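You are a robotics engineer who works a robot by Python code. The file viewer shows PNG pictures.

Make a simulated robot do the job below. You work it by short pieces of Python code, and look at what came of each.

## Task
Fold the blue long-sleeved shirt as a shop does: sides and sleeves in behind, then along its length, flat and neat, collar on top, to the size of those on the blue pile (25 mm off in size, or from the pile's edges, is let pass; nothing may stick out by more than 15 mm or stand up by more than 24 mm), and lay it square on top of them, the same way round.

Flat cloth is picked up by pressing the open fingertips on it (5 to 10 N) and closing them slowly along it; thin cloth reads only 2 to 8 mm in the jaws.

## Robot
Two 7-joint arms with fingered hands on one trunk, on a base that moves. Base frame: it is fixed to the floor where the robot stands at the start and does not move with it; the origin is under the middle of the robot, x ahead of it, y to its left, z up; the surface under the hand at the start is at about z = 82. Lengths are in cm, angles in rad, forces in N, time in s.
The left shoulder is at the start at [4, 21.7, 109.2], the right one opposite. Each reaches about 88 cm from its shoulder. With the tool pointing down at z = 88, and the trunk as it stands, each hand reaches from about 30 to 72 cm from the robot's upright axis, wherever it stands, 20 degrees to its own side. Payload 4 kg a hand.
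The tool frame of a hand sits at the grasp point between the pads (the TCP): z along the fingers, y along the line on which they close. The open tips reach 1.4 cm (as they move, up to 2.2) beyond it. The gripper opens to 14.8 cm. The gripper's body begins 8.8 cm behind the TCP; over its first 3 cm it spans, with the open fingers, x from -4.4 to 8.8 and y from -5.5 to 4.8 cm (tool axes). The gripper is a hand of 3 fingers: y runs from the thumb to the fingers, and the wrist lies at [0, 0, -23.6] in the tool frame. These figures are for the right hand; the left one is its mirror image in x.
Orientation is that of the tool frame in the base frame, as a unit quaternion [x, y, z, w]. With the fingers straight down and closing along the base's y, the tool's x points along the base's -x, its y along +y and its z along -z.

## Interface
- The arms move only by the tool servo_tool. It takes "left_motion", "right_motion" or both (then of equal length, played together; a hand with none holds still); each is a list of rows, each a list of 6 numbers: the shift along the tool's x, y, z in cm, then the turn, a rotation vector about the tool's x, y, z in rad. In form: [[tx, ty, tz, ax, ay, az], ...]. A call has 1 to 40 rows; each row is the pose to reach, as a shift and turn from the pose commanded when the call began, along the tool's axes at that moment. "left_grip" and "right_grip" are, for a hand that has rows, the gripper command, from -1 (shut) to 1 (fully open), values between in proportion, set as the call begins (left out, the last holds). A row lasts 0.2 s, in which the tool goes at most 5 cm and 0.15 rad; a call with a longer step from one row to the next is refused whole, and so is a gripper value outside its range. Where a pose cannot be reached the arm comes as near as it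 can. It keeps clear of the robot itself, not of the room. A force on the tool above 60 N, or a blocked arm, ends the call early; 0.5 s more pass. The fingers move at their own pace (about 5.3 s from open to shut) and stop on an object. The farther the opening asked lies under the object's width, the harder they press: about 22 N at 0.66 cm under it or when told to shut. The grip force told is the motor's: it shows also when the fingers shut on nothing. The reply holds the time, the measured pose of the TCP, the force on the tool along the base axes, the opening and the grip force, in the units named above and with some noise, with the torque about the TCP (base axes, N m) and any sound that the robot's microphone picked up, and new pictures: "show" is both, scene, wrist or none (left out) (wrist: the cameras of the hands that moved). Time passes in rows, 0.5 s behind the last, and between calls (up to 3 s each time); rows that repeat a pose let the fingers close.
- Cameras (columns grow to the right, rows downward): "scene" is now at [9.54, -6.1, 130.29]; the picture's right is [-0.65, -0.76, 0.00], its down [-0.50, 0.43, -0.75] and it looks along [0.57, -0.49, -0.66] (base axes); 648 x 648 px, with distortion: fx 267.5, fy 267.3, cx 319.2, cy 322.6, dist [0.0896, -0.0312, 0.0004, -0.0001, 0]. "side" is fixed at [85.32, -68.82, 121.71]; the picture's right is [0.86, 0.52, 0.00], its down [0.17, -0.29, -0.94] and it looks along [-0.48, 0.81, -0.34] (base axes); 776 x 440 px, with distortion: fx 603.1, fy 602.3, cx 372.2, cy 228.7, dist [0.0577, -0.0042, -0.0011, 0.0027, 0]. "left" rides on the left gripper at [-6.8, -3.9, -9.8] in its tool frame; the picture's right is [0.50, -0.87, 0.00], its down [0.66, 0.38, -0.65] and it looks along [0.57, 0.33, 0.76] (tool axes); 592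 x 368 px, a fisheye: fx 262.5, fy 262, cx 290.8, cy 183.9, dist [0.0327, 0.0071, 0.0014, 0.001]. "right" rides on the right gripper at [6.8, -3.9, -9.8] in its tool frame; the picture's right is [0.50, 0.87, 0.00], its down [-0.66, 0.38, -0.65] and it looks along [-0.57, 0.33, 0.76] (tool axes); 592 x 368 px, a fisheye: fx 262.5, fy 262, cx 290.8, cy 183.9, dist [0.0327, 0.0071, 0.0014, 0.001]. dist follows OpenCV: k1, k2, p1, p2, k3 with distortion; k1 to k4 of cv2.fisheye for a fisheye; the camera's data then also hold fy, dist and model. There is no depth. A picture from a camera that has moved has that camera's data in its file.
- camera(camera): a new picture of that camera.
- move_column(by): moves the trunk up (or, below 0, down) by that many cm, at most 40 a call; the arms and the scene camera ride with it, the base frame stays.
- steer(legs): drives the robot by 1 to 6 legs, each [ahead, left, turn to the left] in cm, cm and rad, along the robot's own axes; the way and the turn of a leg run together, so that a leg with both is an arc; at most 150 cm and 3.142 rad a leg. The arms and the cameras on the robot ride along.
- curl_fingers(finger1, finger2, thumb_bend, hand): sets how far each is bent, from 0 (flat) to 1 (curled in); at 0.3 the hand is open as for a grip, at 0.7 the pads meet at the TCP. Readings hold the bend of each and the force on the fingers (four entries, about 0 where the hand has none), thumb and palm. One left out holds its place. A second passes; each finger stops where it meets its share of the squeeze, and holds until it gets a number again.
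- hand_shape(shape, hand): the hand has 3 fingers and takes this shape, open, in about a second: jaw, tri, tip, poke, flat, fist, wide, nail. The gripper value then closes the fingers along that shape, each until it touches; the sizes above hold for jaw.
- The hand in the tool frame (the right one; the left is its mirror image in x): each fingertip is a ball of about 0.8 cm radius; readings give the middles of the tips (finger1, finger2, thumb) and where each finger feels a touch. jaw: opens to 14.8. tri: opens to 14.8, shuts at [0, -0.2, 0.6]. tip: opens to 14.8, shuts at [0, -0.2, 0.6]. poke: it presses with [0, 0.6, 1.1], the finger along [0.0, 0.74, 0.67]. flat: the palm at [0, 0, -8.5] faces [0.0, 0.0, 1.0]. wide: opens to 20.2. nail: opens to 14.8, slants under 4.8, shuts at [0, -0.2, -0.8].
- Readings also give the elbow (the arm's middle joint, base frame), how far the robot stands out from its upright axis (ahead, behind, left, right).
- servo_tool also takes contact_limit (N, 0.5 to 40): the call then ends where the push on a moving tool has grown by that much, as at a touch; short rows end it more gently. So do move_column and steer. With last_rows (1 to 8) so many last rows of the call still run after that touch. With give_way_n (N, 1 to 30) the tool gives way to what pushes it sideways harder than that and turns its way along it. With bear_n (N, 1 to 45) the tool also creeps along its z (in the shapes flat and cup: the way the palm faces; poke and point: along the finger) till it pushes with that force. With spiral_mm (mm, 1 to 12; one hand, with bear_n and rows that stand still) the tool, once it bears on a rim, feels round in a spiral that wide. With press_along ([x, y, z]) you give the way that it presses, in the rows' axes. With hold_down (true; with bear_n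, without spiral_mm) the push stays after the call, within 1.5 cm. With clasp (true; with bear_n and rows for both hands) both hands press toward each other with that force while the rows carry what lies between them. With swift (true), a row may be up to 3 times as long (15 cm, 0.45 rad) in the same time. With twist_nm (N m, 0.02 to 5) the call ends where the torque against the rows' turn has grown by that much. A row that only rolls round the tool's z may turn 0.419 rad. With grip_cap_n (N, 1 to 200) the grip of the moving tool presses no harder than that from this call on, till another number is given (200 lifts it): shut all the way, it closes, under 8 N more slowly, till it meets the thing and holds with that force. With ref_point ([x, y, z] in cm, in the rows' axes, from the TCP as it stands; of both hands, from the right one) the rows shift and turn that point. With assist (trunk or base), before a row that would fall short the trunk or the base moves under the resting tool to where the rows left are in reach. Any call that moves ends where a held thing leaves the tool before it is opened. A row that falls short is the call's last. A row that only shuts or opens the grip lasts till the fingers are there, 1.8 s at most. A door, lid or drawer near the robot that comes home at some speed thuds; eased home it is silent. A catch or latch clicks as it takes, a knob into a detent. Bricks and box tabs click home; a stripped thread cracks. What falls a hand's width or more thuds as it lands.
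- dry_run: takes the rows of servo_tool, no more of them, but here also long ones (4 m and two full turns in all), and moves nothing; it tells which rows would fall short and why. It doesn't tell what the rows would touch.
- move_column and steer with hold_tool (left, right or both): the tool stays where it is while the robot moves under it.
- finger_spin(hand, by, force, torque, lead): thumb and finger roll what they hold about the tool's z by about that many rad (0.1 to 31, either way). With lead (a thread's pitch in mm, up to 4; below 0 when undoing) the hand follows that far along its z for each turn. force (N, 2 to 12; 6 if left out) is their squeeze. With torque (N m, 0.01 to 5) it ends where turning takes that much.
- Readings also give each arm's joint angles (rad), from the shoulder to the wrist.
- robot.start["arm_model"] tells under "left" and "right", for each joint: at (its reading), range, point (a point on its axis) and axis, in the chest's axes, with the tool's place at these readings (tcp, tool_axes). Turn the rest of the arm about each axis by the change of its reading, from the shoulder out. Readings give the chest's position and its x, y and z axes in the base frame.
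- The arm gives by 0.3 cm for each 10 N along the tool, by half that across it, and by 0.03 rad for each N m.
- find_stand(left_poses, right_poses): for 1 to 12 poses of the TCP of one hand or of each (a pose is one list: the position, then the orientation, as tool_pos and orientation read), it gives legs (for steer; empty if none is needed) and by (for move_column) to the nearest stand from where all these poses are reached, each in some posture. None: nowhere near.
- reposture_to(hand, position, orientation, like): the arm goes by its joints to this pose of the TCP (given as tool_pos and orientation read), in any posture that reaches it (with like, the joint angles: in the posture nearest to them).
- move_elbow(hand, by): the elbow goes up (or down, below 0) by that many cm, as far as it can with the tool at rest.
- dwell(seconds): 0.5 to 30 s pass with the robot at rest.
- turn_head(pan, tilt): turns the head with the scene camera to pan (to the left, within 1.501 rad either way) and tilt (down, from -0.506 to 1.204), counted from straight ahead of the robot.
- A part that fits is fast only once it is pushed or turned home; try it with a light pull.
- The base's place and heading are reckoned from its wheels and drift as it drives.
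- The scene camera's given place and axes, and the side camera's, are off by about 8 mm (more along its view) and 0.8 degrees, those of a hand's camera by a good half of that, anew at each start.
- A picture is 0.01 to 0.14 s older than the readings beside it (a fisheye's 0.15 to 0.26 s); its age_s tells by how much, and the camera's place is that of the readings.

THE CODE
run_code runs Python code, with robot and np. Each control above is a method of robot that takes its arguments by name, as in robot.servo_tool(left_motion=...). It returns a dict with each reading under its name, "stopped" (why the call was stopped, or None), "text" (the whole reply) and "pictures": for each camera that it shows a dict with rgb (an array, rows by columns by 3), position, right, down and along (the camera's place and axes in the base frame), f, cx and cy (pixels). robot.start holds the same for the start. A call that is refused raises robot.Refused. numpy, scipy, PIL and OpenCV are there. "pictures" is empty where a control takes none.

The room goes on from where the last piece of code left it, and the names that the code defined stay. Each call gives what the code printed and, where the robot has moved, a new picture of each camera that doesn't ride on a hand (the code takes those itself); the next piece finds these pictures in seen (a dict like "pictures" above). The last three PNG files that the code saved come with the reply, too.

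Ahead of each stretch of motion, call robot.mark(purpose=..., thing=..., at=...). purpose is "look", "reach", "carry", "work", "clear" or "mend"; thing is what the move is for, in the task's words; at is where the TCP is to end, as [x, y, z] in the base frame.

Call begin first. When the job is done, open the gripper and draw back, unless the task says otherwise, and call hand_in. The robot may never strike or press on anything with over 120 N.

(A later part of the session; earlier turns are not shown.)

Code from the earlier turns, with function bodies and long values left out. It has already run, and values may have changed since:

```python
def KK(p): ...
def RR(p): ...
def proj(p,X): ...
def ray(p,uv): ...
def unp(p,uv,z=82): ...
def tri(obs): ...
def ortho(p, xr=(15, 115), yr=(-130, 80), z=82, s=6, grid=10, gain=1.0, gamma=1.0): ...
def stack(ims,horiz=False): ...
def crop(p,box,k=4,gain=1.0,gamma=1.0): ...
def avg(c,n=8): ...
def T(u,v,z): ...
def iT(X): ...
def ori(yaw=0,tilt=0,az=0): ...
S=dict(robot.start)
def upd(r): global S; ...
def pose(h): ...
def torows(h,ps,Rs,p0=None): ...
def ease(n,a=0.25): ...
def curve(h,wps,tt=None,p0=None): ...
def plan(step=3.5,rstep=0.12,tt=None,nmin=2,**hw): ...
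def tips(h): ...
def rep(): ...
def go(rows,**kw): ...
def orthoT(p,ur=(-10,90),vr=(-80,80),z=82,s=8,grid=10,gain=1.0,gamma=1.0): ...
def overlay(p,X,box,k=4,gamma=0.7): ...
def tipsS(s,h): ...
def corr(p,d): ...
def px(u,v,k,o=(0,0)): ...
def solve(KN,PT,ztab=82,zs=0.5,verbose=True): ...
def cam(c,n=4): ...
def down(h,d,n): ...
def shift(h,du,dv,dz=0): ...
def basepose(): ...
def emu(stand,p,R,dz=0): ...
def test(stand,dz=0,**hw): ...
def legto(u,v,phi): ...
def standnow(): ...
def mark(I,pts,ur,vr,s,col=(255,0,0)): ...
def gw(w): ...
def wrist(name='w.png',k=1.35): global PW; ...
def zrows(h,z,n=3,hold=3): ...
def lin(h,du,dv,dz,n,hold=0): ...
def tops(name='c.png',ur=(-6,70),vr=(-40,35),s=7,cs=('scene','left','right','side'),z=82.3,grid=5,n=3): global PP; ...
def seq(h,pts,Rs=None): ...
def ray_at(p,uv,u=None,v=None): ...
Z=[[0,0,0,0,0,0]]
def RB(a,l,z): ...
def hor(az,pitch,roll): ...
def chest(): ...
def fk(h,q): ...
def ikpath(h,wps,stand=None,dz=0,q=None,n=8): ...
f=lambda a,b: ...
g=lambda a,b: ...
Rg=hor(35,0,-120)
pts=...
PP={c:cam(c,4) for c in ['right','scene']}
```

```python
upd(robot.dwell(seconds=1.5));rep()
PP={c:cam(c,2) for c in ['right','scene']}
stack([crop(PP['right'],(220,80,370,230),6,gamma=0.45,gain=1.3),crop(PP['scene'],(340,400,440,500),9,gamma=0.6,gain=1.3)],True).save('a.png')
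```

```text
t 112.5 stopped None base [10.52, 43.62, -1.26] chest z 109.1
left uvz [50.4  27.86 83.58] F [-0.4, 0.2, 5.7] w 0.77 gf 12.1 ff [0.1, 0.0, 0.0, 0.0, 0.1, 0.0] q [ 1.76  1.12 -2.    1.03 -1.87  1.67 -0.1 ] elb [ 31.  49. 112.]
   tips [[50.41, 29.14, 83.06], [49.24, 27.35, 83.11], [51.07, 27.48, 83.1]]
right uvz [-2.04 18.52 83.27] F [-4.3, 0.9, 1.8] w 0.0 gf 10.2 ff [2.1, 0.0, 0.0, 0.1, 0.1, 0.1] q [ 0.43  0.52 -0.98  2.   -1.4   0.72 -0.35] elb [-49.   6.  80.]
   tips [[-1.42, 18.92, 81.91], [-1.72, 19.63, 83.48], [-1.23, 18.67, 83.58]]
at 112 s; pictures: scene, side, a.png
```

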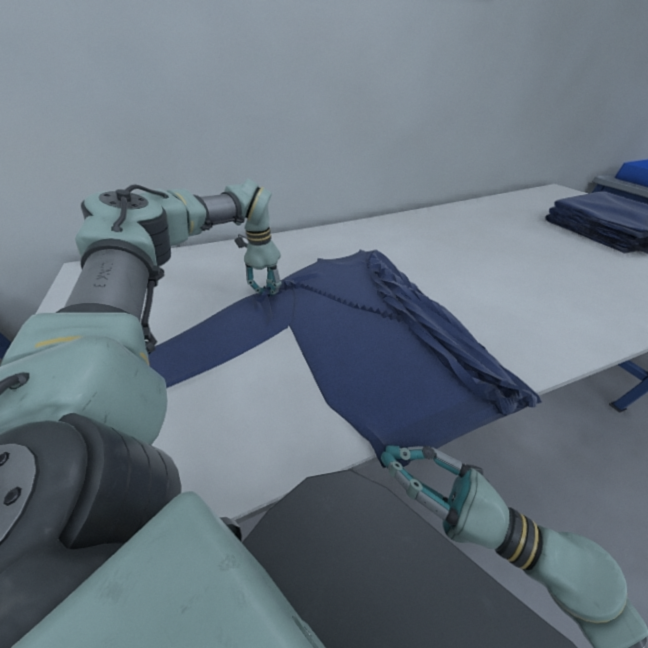

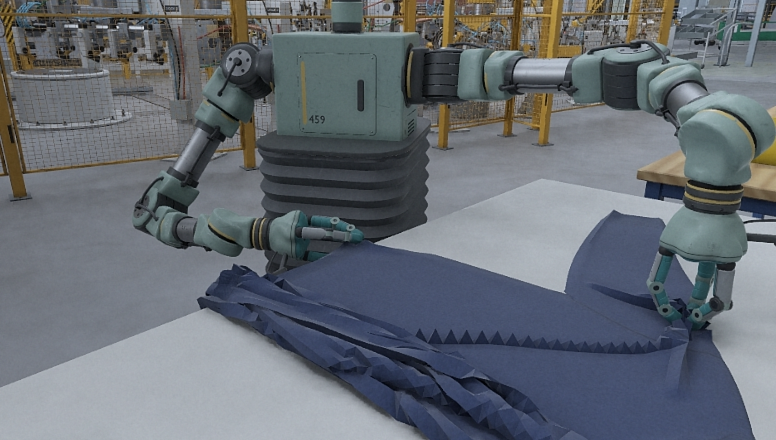

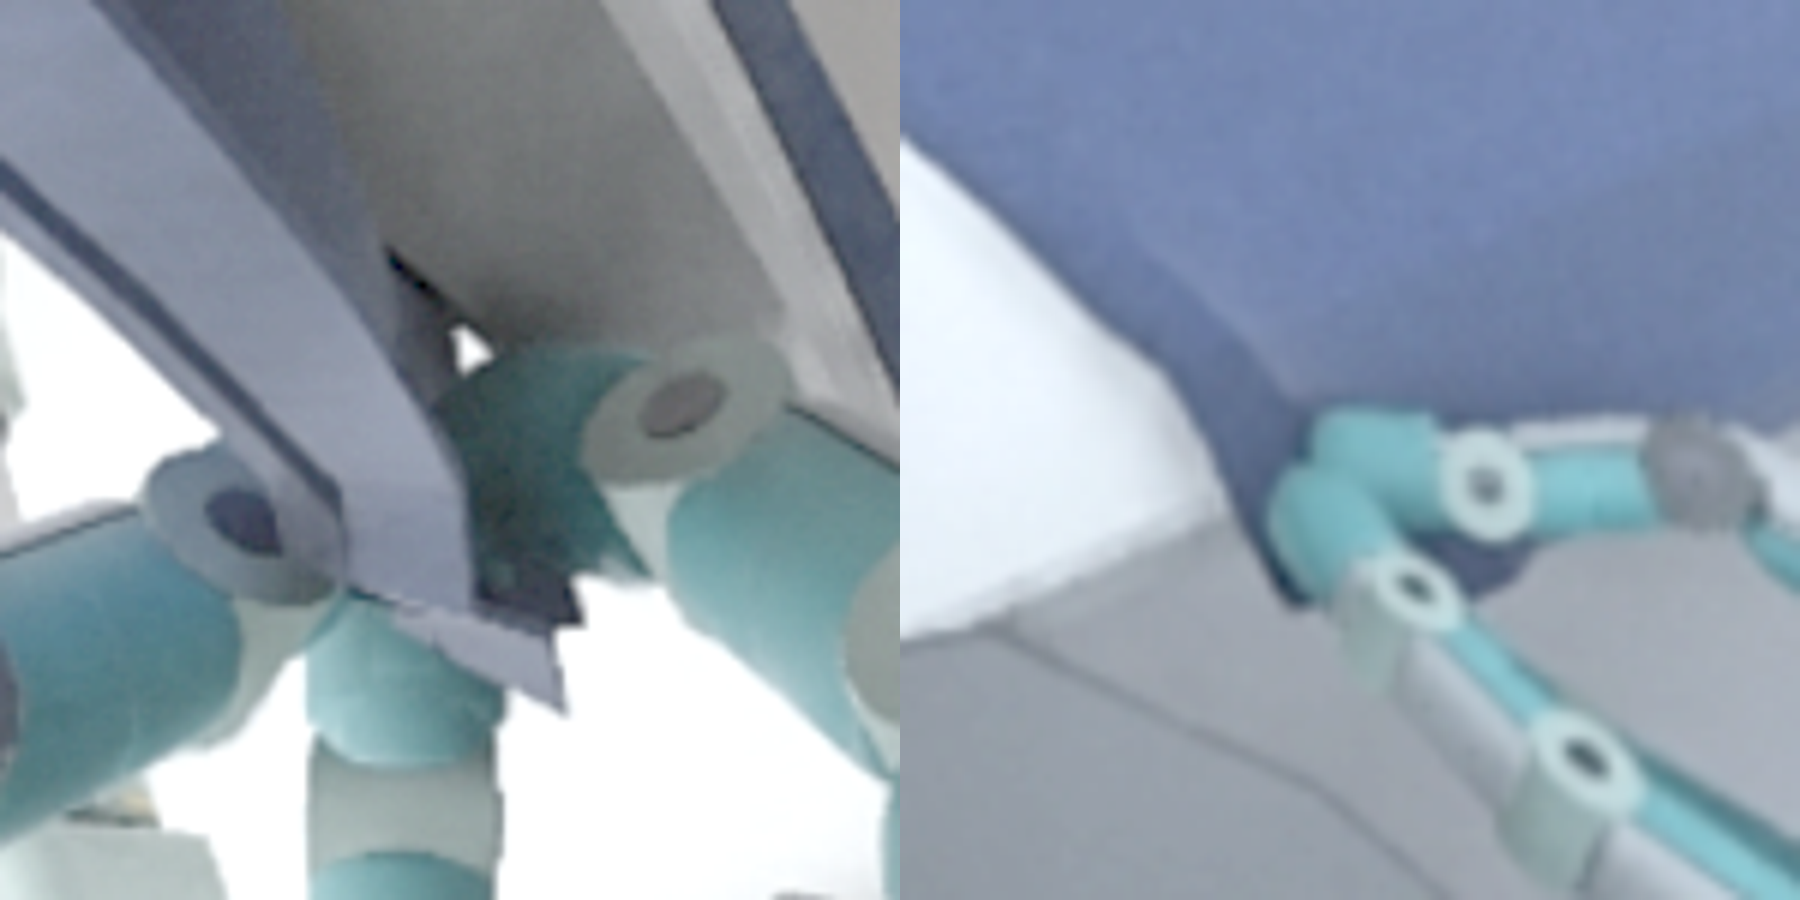

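```python
robot.mark(purpose='work',thing="shirt's left side: fold it in",at=T(54,2,85).round(1).tolist())
Rw=[(T(-2.7,18.9,83.5),Rg),(T(-4,20.7,84),Rg)]
Lw=[(T(50.5,27.7,84.3),ori(60)),(T(50.8,26.8,85.8),ori(60))]
go(plan(step=0.6,tt=[0.35,1],left=Lw,right=Rw));rep();tops(s=8,vr=(-20,35),cs=('scene','left','side'),ur=(-8,70))
```

```text
t 114.7 stopped None base [10.52, 43.62, -1.26] chest z 109.09
left uvz [50.9  26.92 85.59] F [-1.0, 0.7, 0.0] w 0.76 gf 12.4 ff [0.0, 0.0, 0.0, 0.0, 0.0, 0.0] q [ 1.8   1.08 -2.01  0.97 -1.88  1.73 -0.14] elb [ 31.  47. 112.]
   tips [[50.8, 28.2, 85.16], [49.74, 26.41, 85.12], [51.57, 26.55, 85.11]]
right uvz [-3.9  20.68 83.94] F [-0.4, 0.4, -0.3] w 0.0 gf 7.2 ff [0.1, 0.1, 0.0, 0.0, 0.0, 0.0] q [ 0.4   0.56 -1.    2.11 -1.46  0.66 -0.26] elb [-51.   7.  80.]
   tips [[-3.29, 21.08, 82.58], [-3.54, 21.75, 83.97], [-3.1, 20.83, 84.25]]
at 115 s; pictures: scene, side, c.png
```

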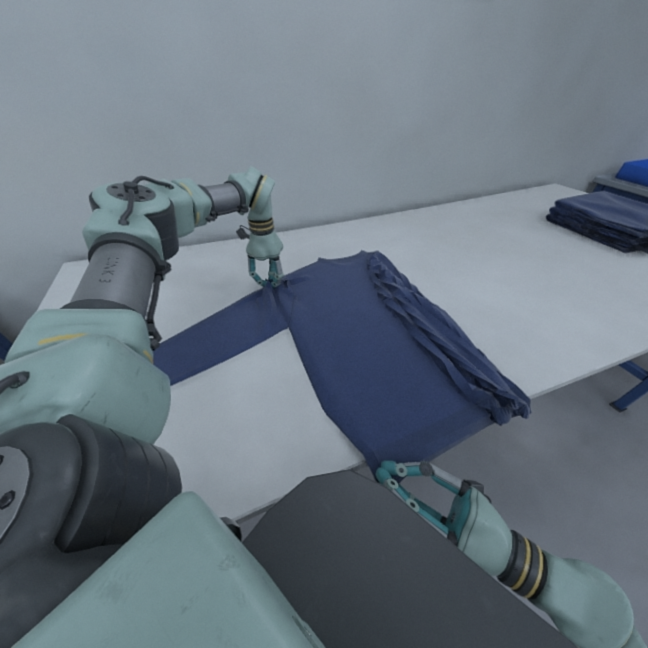

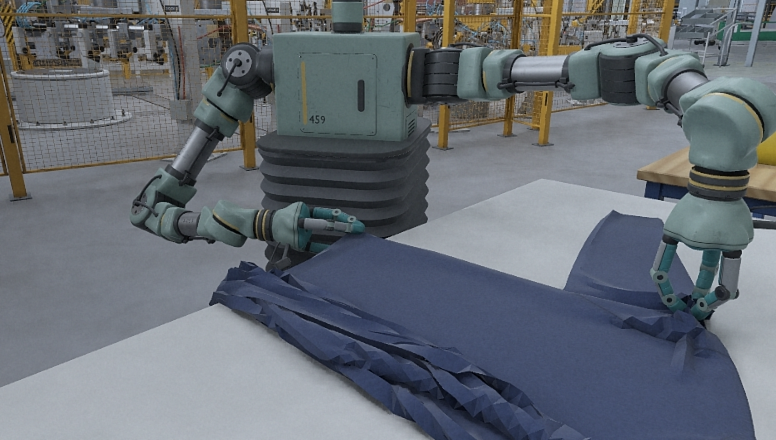

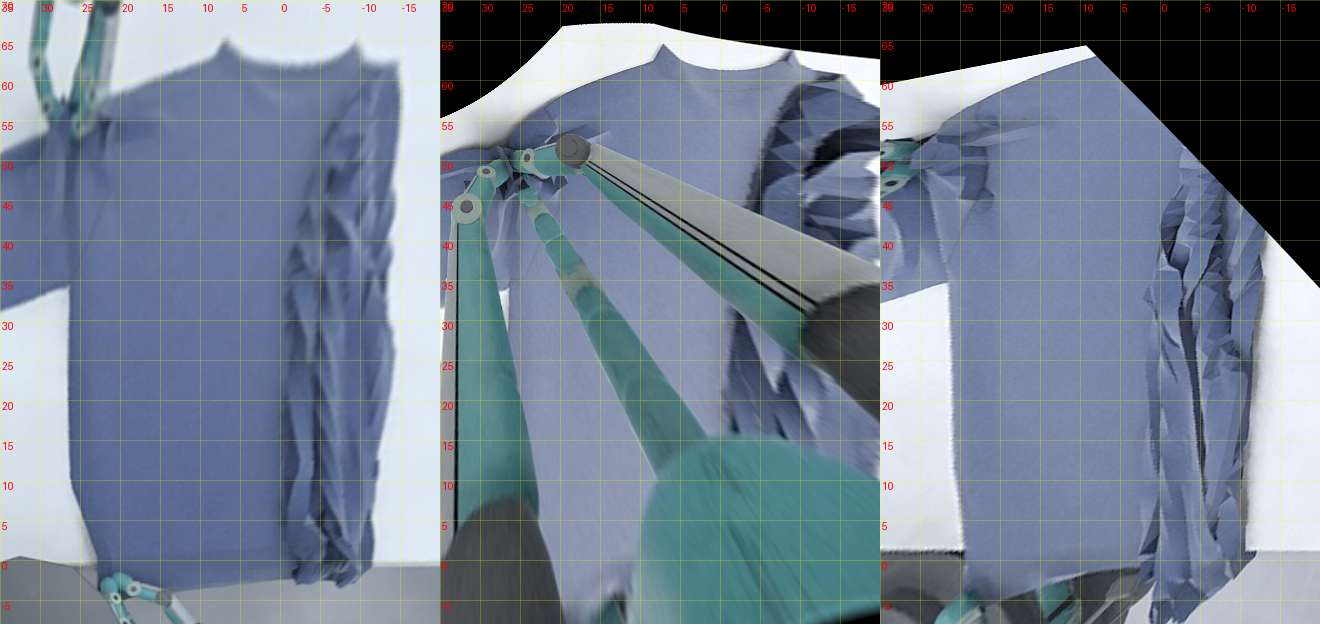

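```python
Rw=[(T(-3.2,19.3,86),hor(34,0,-120+40)),(T(-2.9,15,87.7),hor(30,0,-120+85)),(T(-2.8,11.7,86.6),hor(26,0,-120+128))]
Lw=[(T(52,22.5,90.3),ori(60,4,-35)),(T(53,14.8,93.8),ori(60,15,-35)),(T(53.3,6.9,91),ori(60,27,-38))]
rows=plan(step=1.8,rstep=0.14,tt=[0.3,0.66,1],left=Lw,right=Rw)
t=robot.dry_run(**rows)['text'];print(len(rows['left_motion']),t[:200])
t2=test(standnow(),left=Lw+[(T(53.3,2,84.8),ori(60,34,-39))],right=Rw+[(T(-2.8,9,84),hor(22,0,-120+172))]);print(t2)
if 'every row' in t and 'every row' in t2:
    go(rows);rep();wrist();tops(s=8,vr=(-20,35),cs=('scene','left','side'),ur=(-8,70))
```

```text
21 every row is in reach
left fingertips at the last pose, as now bent (base frame): [[81.5, -6.1, 90.2], [80.2, -7.6, 90.4], [81.9, -7.7, 91.0]]
right fingertips at the last pose, as now bent (base fram
every row is in reach
t 120.0 stopped None base [10.52, 43.62, -1.26] chest z 109.13
left uvz [53.24  6.83 91.03] F [-3.0, 1.5, -1.3] w 0.74 gf 11.6 ff [0.0, 0.0, 0.0, 0.1, 0.1, 0.0] q [ 1.73  0.8  -1.82  0.86 -1.98  1.32  0.26] elb [ 29.  37. 113.]
   tips [[53.38, 7.93, 90.25], [52.32, 6.25, 90.35], [54.02, 6.37, 90.94]]
right uvz [-2.69 11.62 86.65] F [0.9, 0.9, 1.3] w 0.0 gf 14.9 ff [0.1, 0.0, 0.0, 0.0, 0.1, 0.0] q [ 0.6   0.67 -1.07  2.05 -1.18  0.47  1.95] elb [-52.   2.  85.]
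   tips [[-2.64, 12.91, 87.32], [-1.68, 11.62, 87.16], [-2.0, 11.91, 86.19]]
at 120 s; pictures: scene, side, w.png, c.png
```

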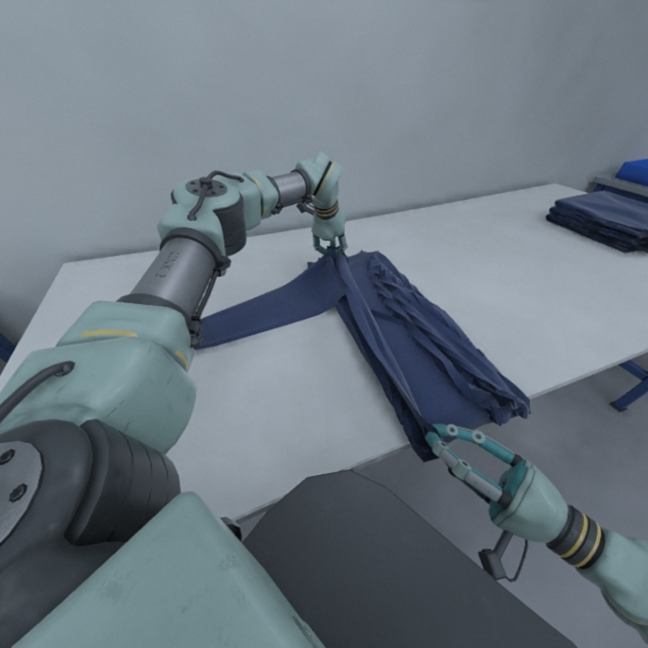

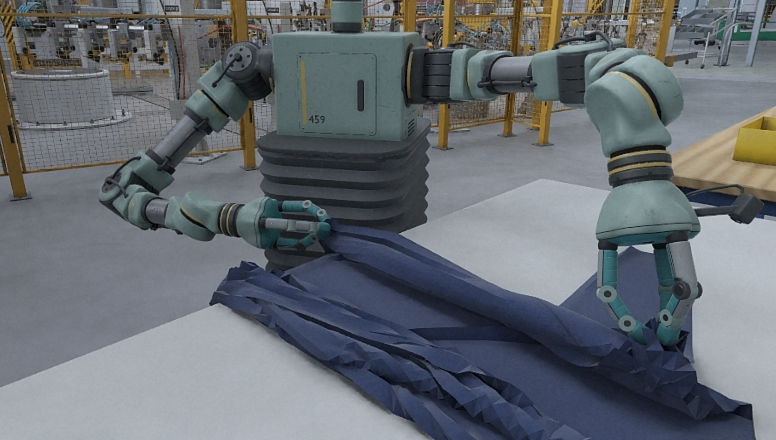

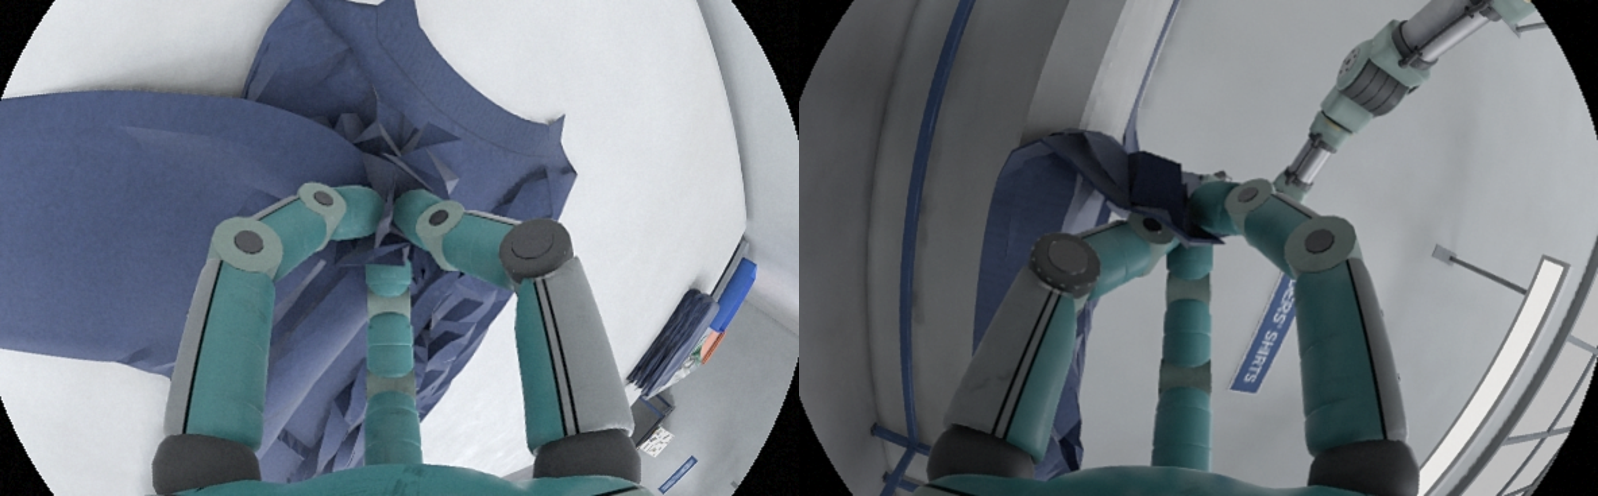

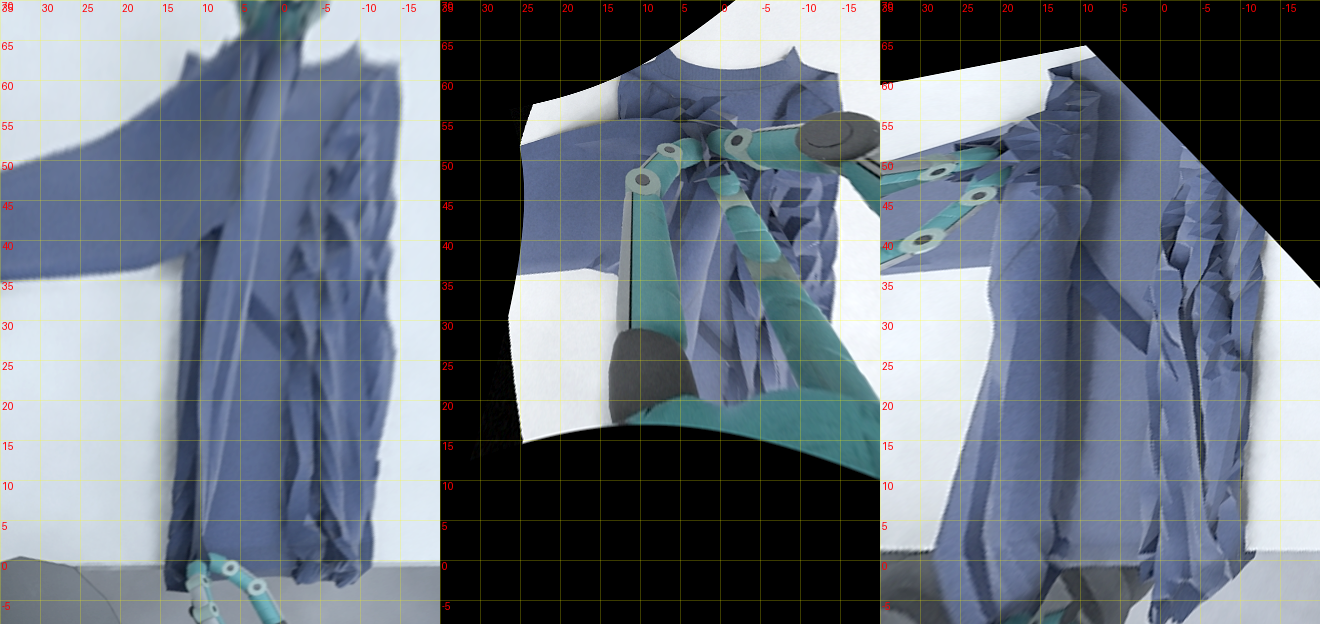

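```python
Rw=[(T(-2.8,10.4,85.4),hor(24,0,-120+150)),(T(-2.8,9.6,84.2),hor(22,0,-120+170))]
Lw=[(T(53.4,4.1,88),ori(60,31,-39)),(T(53.5,2.7,84.9),ori(60,33,-39))]
rows=plan(step=1.2,rstep=0.13,tt=[0.52,1],left=Lw,right=Rw)
t=robot.dry_run(**rows)['text'];print(len(rows['left_motion']),t[:100])
if 'every row' in t:
    go(rows);rep();wrist();tops(s=8,vr=(-20,35),cs=('scene','left','side'),ur=(-8,70))
```

```text
8 every row is in reach
left fingertips at the last pose, as now bent (base frame): [[81.0, -10.3, 84.
t 122.6 stopped None base [10.52, 43.62, -1.26] chest z 109.13
left uvz [53.38  2.6  84.95] F [-3.9, 1.6, 1.6] w 0.74 gf 12.6 ff [0.1, 0.0, 0.0, 0.0, 0.0, 0.0] q [ 1.57  0.74 -1.76  0.81 -2.02  1.07  0.43] elb [ 29.  35. 109.]
   tips [[53.58, 3.63, 84.1], [52.51, 1.96, 84.25], [54.16, 2.13, 84.96]]
right uvz [-2.8   9.65 84.2 ] F [1.7, -0.2, 1.1] w 0.0 gf 15.1 ff [0.0, 0.1, 0.1, 0.1, 0.0, 0.0] q [ 0.61  0.7  -1.15  2.   -0.92  0.36  2.44] elb [-53.   1.  86.]
   tips [[-2.35, 10.33, 85.55], [-1.77, 9.34, 84.36], [-2.18, 10.03, 84.02]]
at 123 s; pictures: scene, side, w.png, c.png
```

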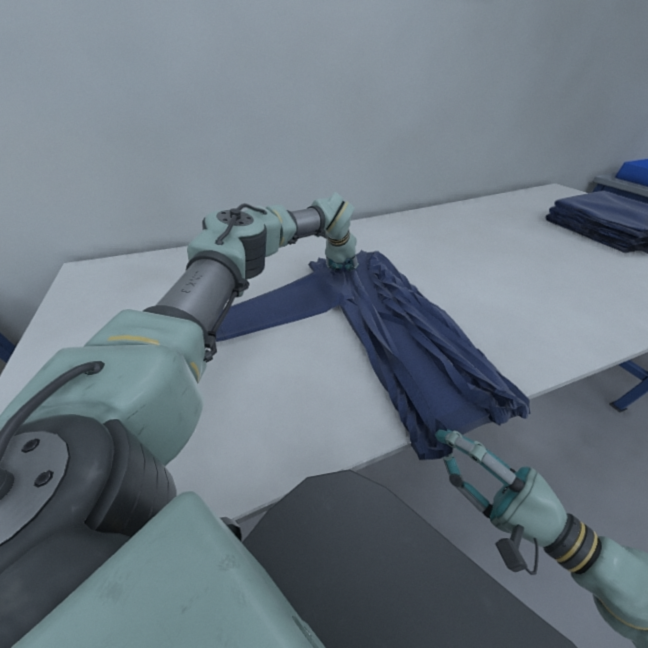

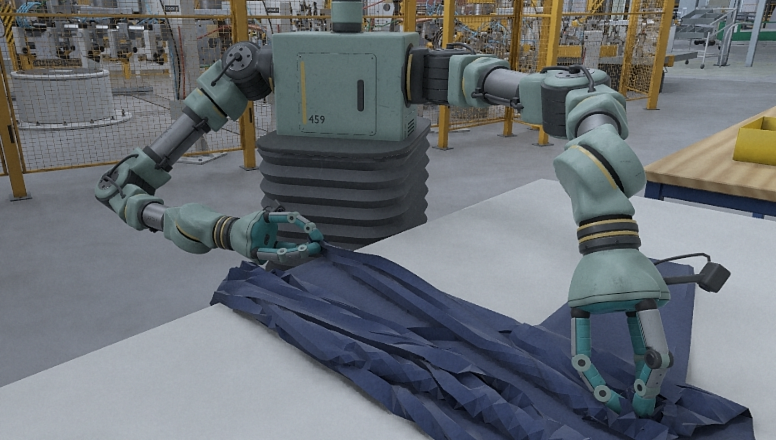

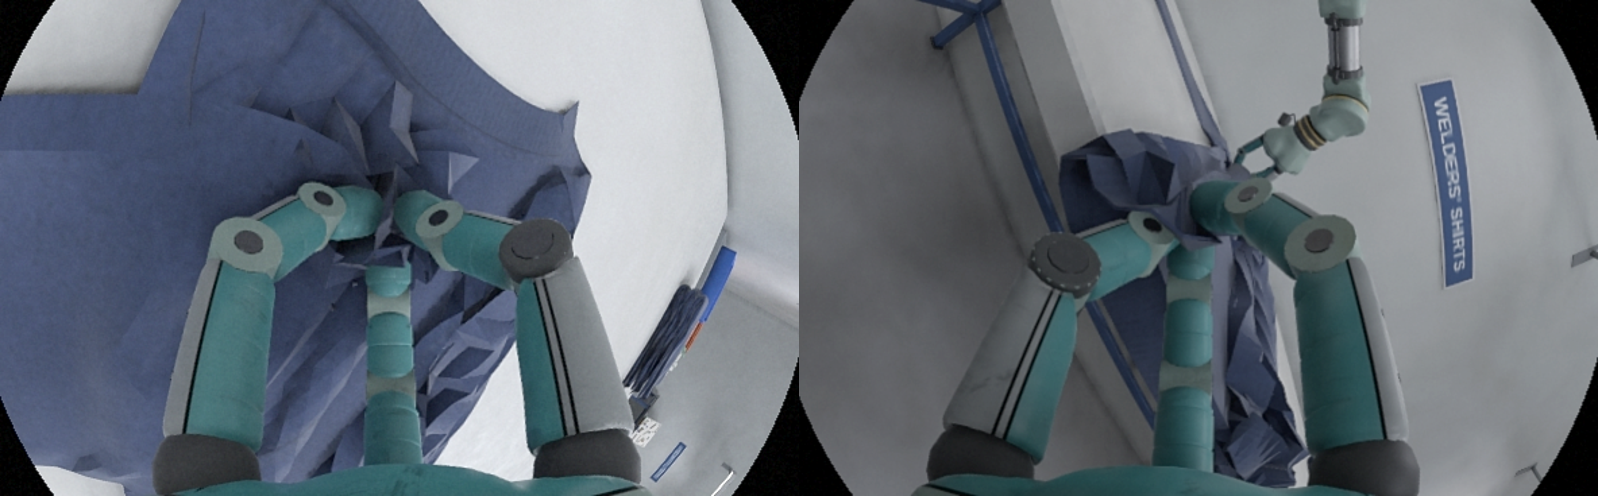

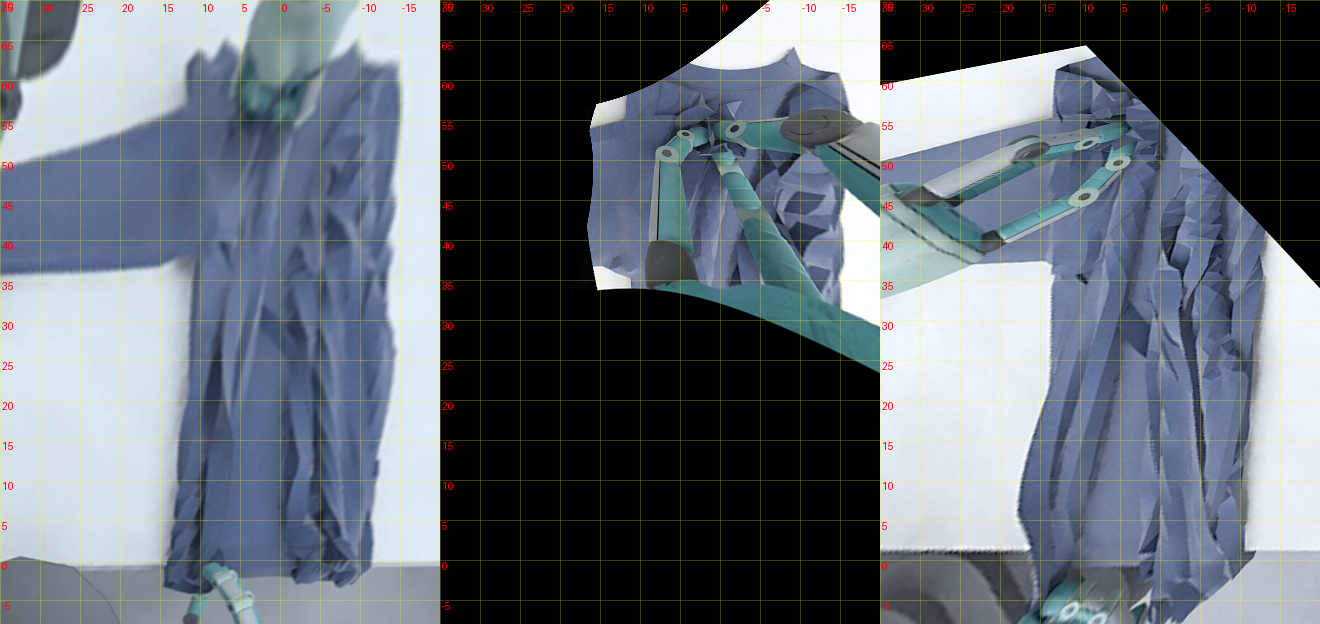

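```python
robot.mark(purpose='mend',thing="shirt's left side: widen the fold",at=T(53.5,5.7,85).round(1).tolist())
Rw=[(T(-2.8,11.5,86.3),hor(24,0,-120+150)),(T(-2.8,15,87),hor(26,0,-120+130)),(T(-2.8,15,86.3),hor(26,0,-120+130))]
Lw=[(T(53.3,6.9,90),ori(60,28,-39)),(T(53.2,14,92.8),ori(60,22,-37)),(T(53.2,14,91.3),ori(60,22,-37))]
go(plan(step=1.8,rstep=0.13,tt=[0.4,0.85,1],left=Lw,right=Rw));tops('c0.png',s=8,vr=(-20,35),cs=('scene','left'),ur=(-8,70))
```

```text
at 127 s; pictures: scene, side, c0.png
```

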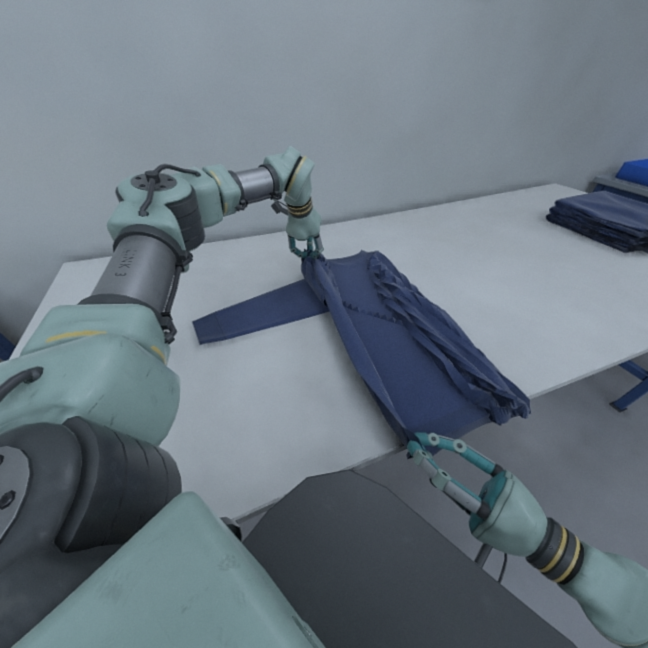

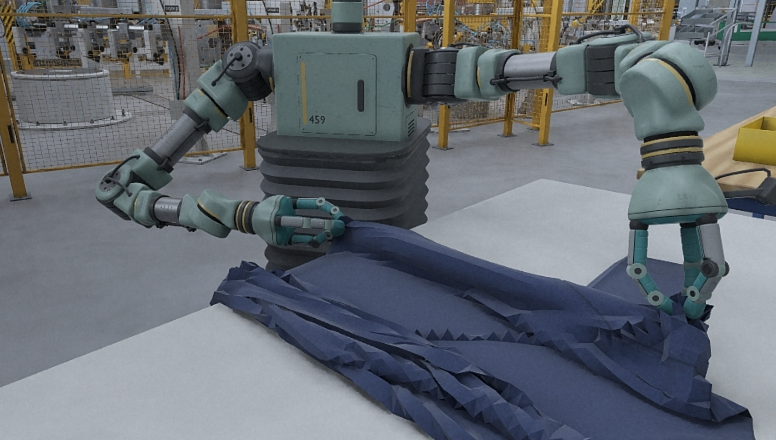

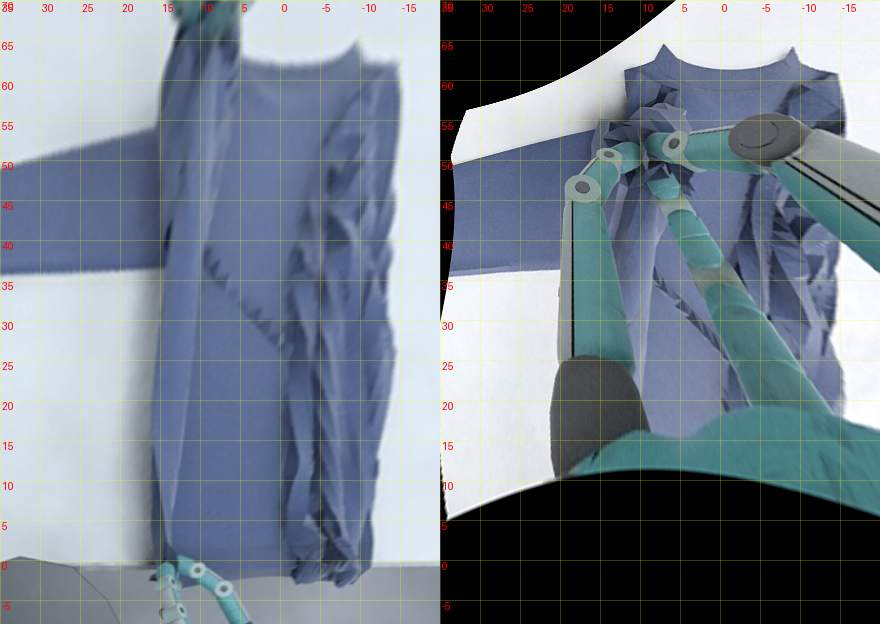

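```python
robot.mark(purpose='work',thing="shirt's left side: fold it in",at=T(53.5,5.5,85).round(1).tolist())
Rw=[(T(-2.8,12.3,85.8),hor(24,0,-120+150)),(T(-2.8,10.3,84.2),hor(22,0,-120+170))]
Lw=[(T(53.4,9,89),ori(60,27,-38)),(T(53.5,5.3,85),ori(60,31,-39))]
go(plan(step=1.4,rstep=0.13,tt=[0.52,1],left=Lw,right=Rw));rep();tops(s=8,vr=(-20,35),cs=('scene','left','side'),ur=(-8,70))
```

```text
t 130.1 stopped None base [10.52, 43.62, -1.26] chest z 109.03
left uvz [53.34  5.22 85.02] F [-3.7, 1.6, 1.5] w 0.74 gf 12.0 ff [0.0, 0.0, 0.0, 0.0, 0.0, 0.0] q [ 1.59  0.81 -1.76  0.9  -2.03  1.12  0.41] elb [ 29.  37. 109.]
   tips [[53.52, 6.28, 84.19], [52.44, 4.61, 84.33], [54.11, 4.76, 85.0]]
right uvz [-2.81 10.32 84.18] F [1.1, 0.0, 0.4] w 0.0 gf 15.5 ff [0.1, 0.1, 0.1, 0.0, 0.1, 0.0] q [ 0.6   0.7  -1.15  2.01 -0.95  0.35  2.47] elb [-53.   2.  85.]
   tips [[-2.37, 11.0, 85.53], [-1.79, 10.01, 84.34], [-2.16, 10.83, 83.97]]
at 130 s; pictures: scene, side, c.png
```

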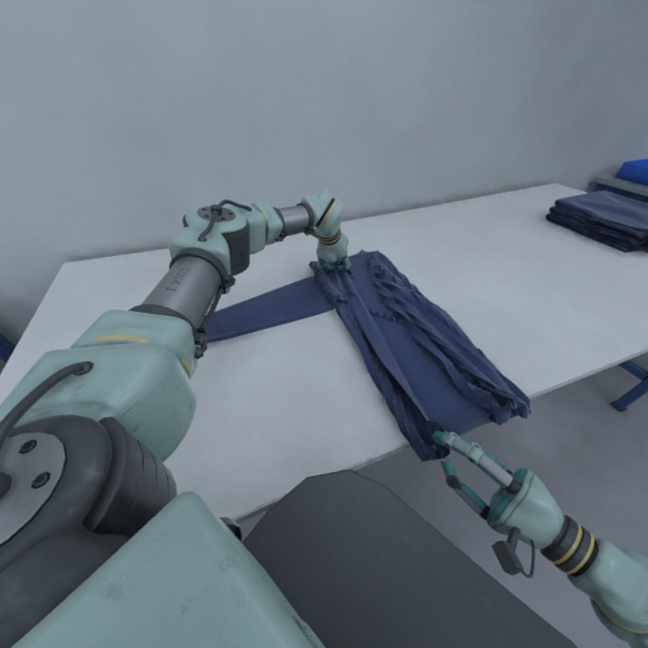

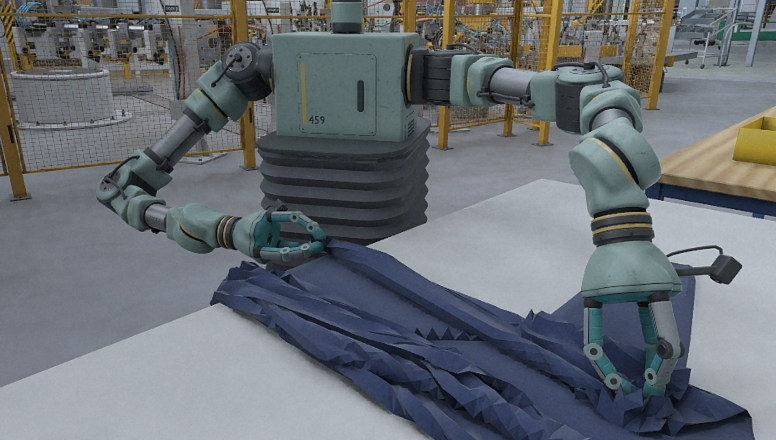

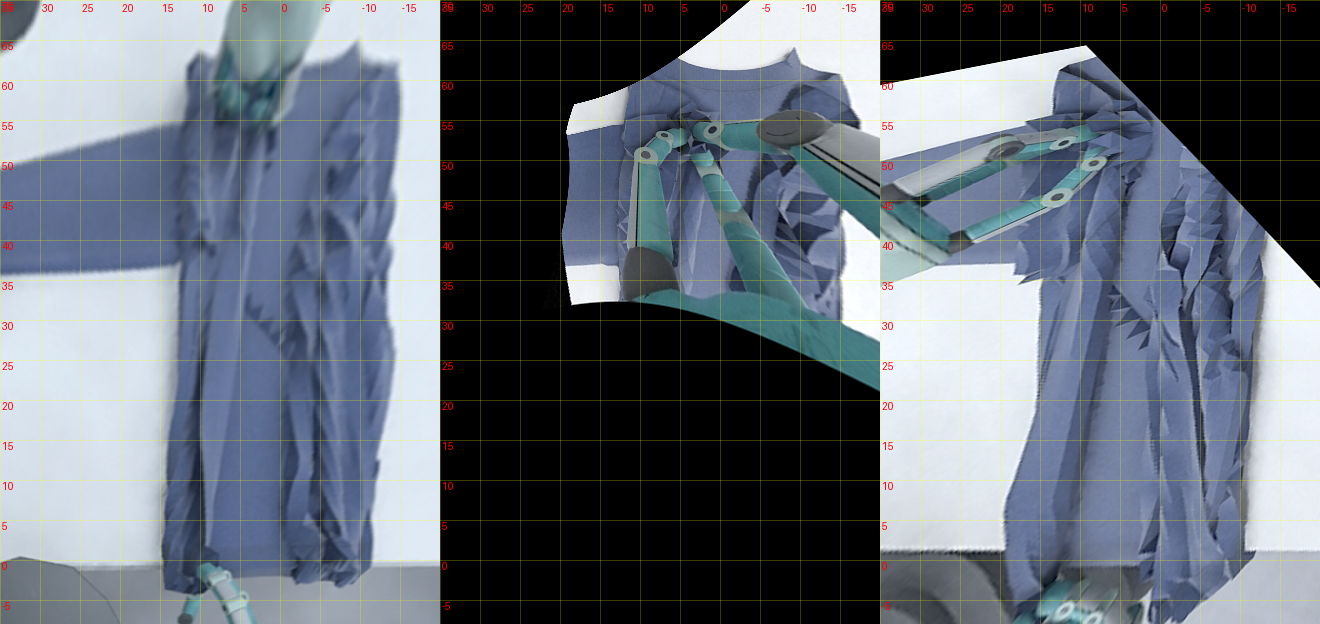

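```python
robot.mark(purpose='clear',thing="shirt's left side",at=T(51,9,93).round(1).tolist())
L=[(0,0,0),(0.05,-0.05,0),(0.2,-0.2,0.1),(0.4,-0.4,0.15),(0.6,-0.6,0.2),(0.8,-0.8,0.3),(0.9,-0.9,0.4),(0.9,-0.9,0.7)]
go({'left_motion':seq('left',L)},left_grip=gw(5.3))
zz=[0,0.3,0.9,1.8,3,4.4,5.8,7,7.7,8]
Rr=[(0,0,0),(0,0,0),(-0.15,-0.1,0.1),(-0.5,-0.3,0.3),(-1.2,-0.6,0.6),(-2.2,-1,1),(-3.4,-1.4,1.5),(-4.5,-1.8,2),(-5.3,-2,2.4),(-5.6,-2.1,2.6)]
go({'left_motion':seq('left',[(-0.35*z,0.5*z,z) for z in zz]),'right_motion':seq('right',Rr)},right_grip=gw(4.5))
rep();wrist();tops(s=8,vr=(-20,55),cs=('scene','left'),ur=(-8,70))
crop(cam('side'),(190,220,776,440),3,gamma=0.6,gain=1.3).save('a.png')
```

```text
t 136.6 stopped None base [10.52, 43.62, -1.26] chest z 109.03
left uvz [51.59  8.42 93.69] F [0.3, -0.7, -0.2] w 5.38 gf 0.1 ff [0.1, 0.1, 0.0, 0.1, 0.0, 0.0] q [ 1.8   0.94 -1.81  1.16 -2.12  1.32  0.45] elb [ 31.  42. 114.]
   tips [[52.16, 11.44, 92.04], [48.96, 6.39, 92.55], [54.42, 6.81, 95.04]]
right uvz [-8.57  8.24 86.84] F [-1.6, 1.2, 0.3] w 4.61 gf 0.0 ff [0.0, 0.0, 0.0, 0.0, 0.0, 0.0] q [ 0.55  0.86 -1.03  2.11 -0.86  0.46  2.4 ] elb [-58.   2.  88.]
   tips [[-8.25, 8.95, 89.82], [-6.93, 5.7, 85.77], [-8.87, 10.57, 84.8]]
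at 137 s; pictures: scene, side, w.png, c.png, a.png
```

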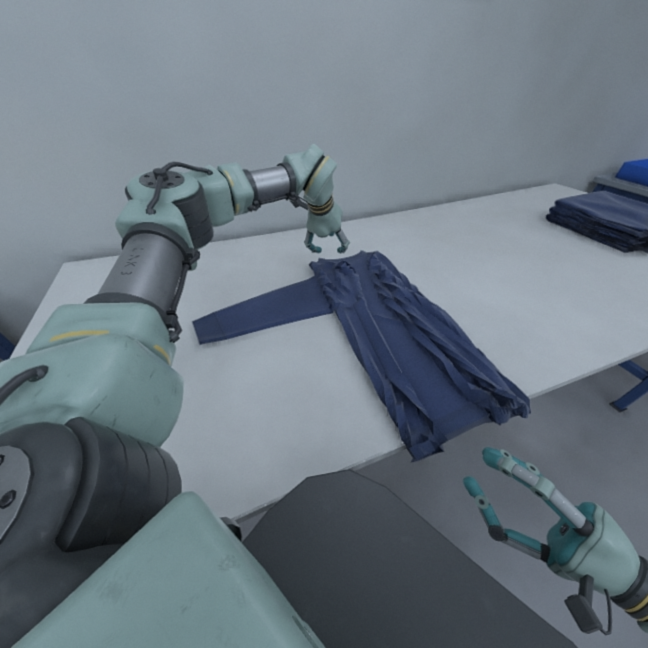

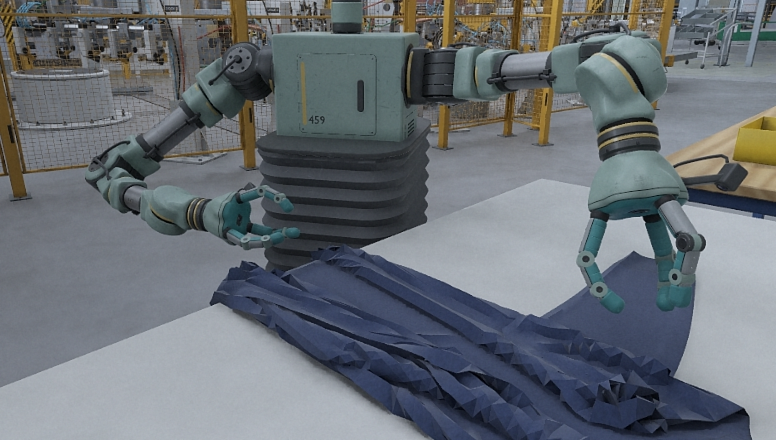

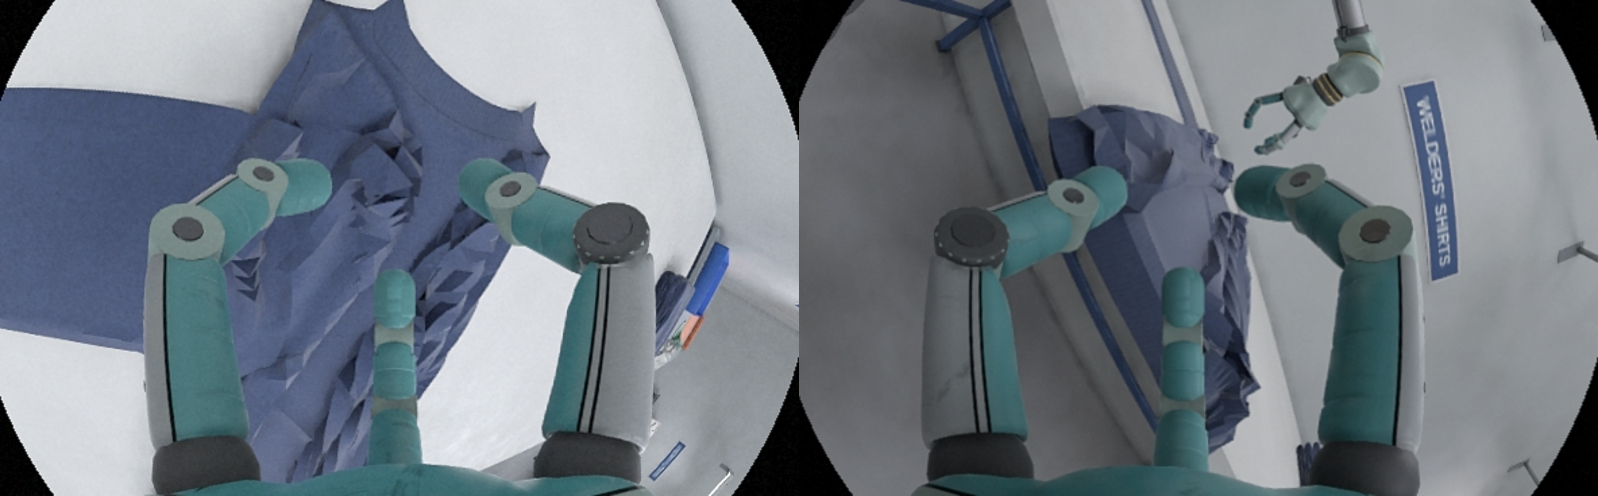

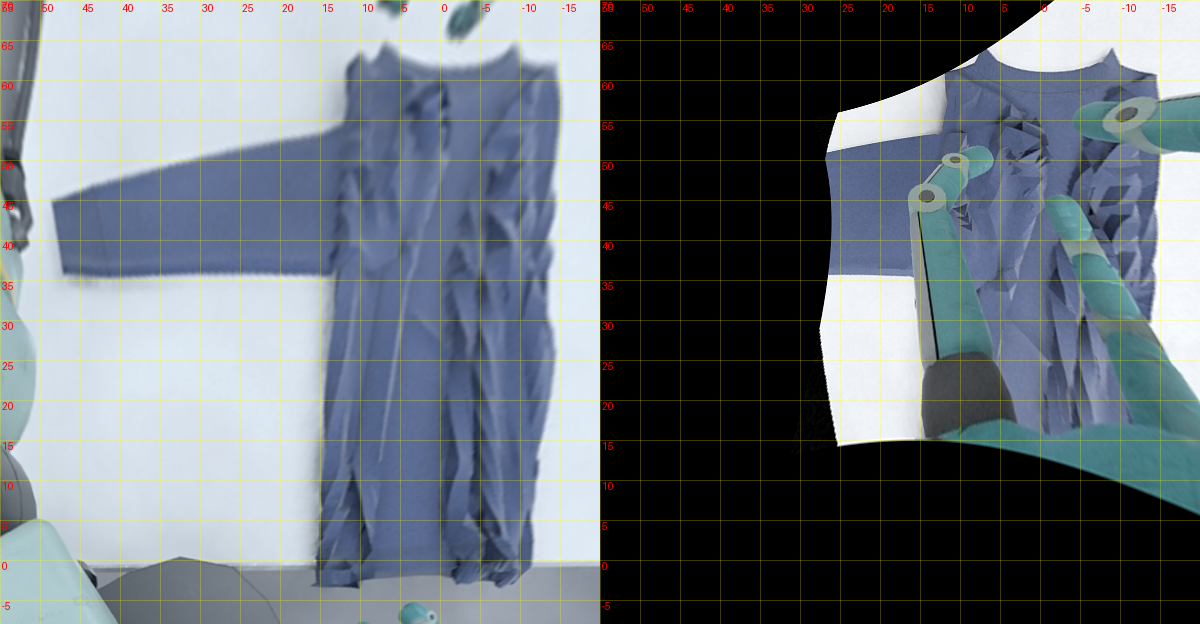

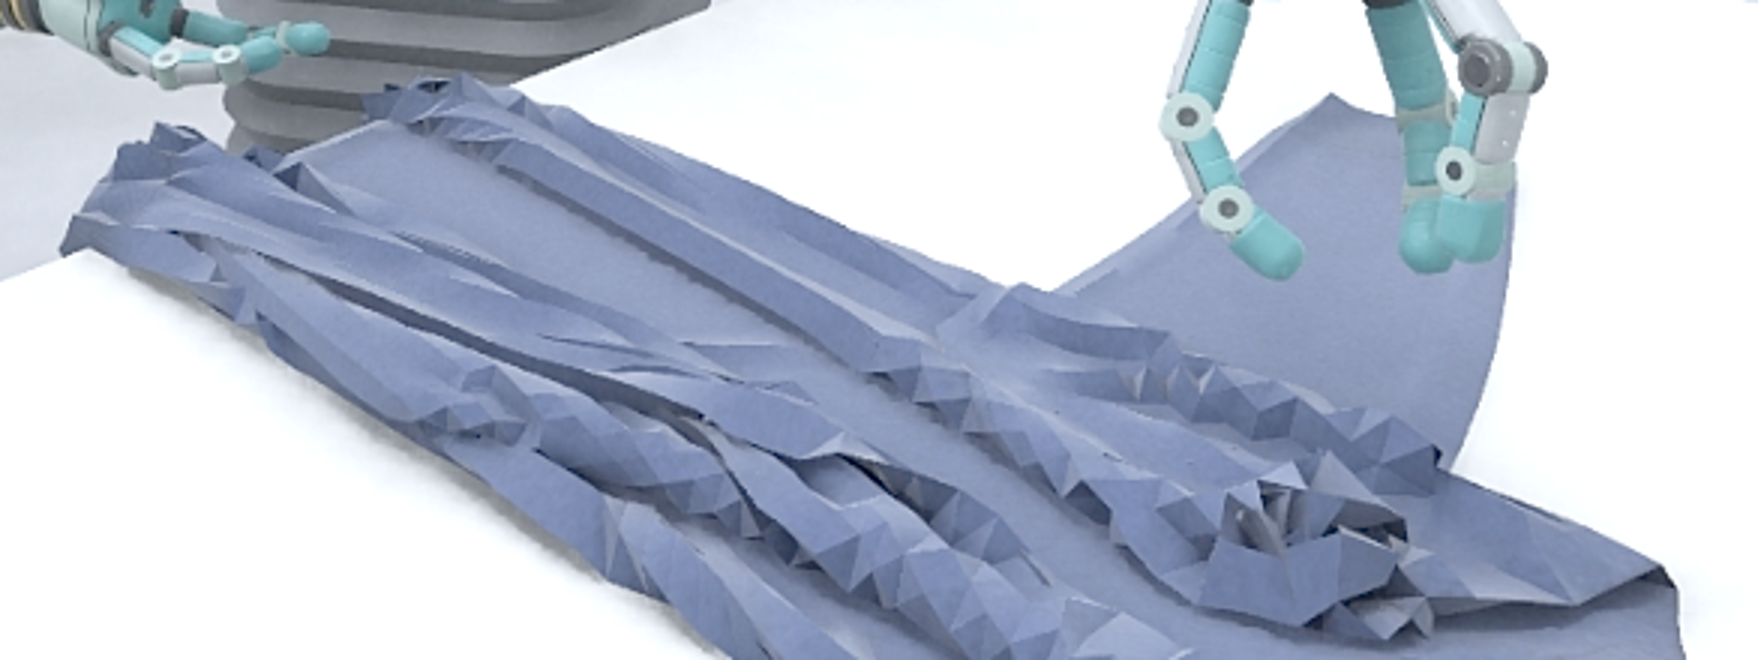

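```python
robot.mark(purpose='reach',thing="left sleeve's cuff",at=T(41.1,45.1,83.7).round(1).tolist())
Lw=[(T(46,30,94),ori(35,12,-39)),(T(41.5,44,89.5),ori(12)),(T(41.1,45.0,85.2),ori(9))]
rows=plan(step=4,rstep=0.12,tt=[0.45,0.85,1],left=Lw)
t=robot.dry_run(**rows)['text'];print(len(rows['left_motion']),t[:100])
Cw=[(T(40,35,95),ori(15)),(T(36,14,113),ori(40)),(T(24,-2,113),ori(70)),(T(11,1,100),ori(86)),(T(0,7,85.5),ori(90))]
print(test(standnow(),left=Lw+Cw))
if 'every row' in t:
    go(rows);rep();wrist();tops(s=14,ur=(28,54),vr=(32,58),cs=('scene','left'),grid=2,z=82.7)
```

```text
16 every row is in reach
left fingertips at the last pose, as now bent (base frame): [[80.2, 34.3, 84.7
every row is in reach
t 140.1 stopped None base [10.52, 43.62, -1.26] chest z 108.79
left uvz [41.18 45.1  85.34] F [-0.2, -0.4, 0.7] w 5.38 gf 0.1 ff [0.0, 0.1, 0.1, 0.0, 0.0, 0.1] q [ 2.14  1.72 -2.04  1.75 -2.34  2.09 -1.03] elb [ 26.  68. 106.]
   tips [[43.89, 47.2, 84.69], [37.95, 46.37, 84.79], [41.69, 41.66, 84.8]]
right uvz [-8.51  8.3  86.82] F [-2.2, 1.3, 1.0] w 4.61 gf 0.0 ff [0.2, 0.0, 0.0, 0.0, 0.1, 0.0] q [ 0.55  0.86 -1.03  2.11 -0.86  0.46  2.41] elb [-58.   2.  88.]
   tips [[-8.18, 9.0, 89.8], [-6.87, 5.75, 85.74], [-8.81, 10.63, 84.78]]
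at 140 s; pictures: scene, side, w.png, c.png
```

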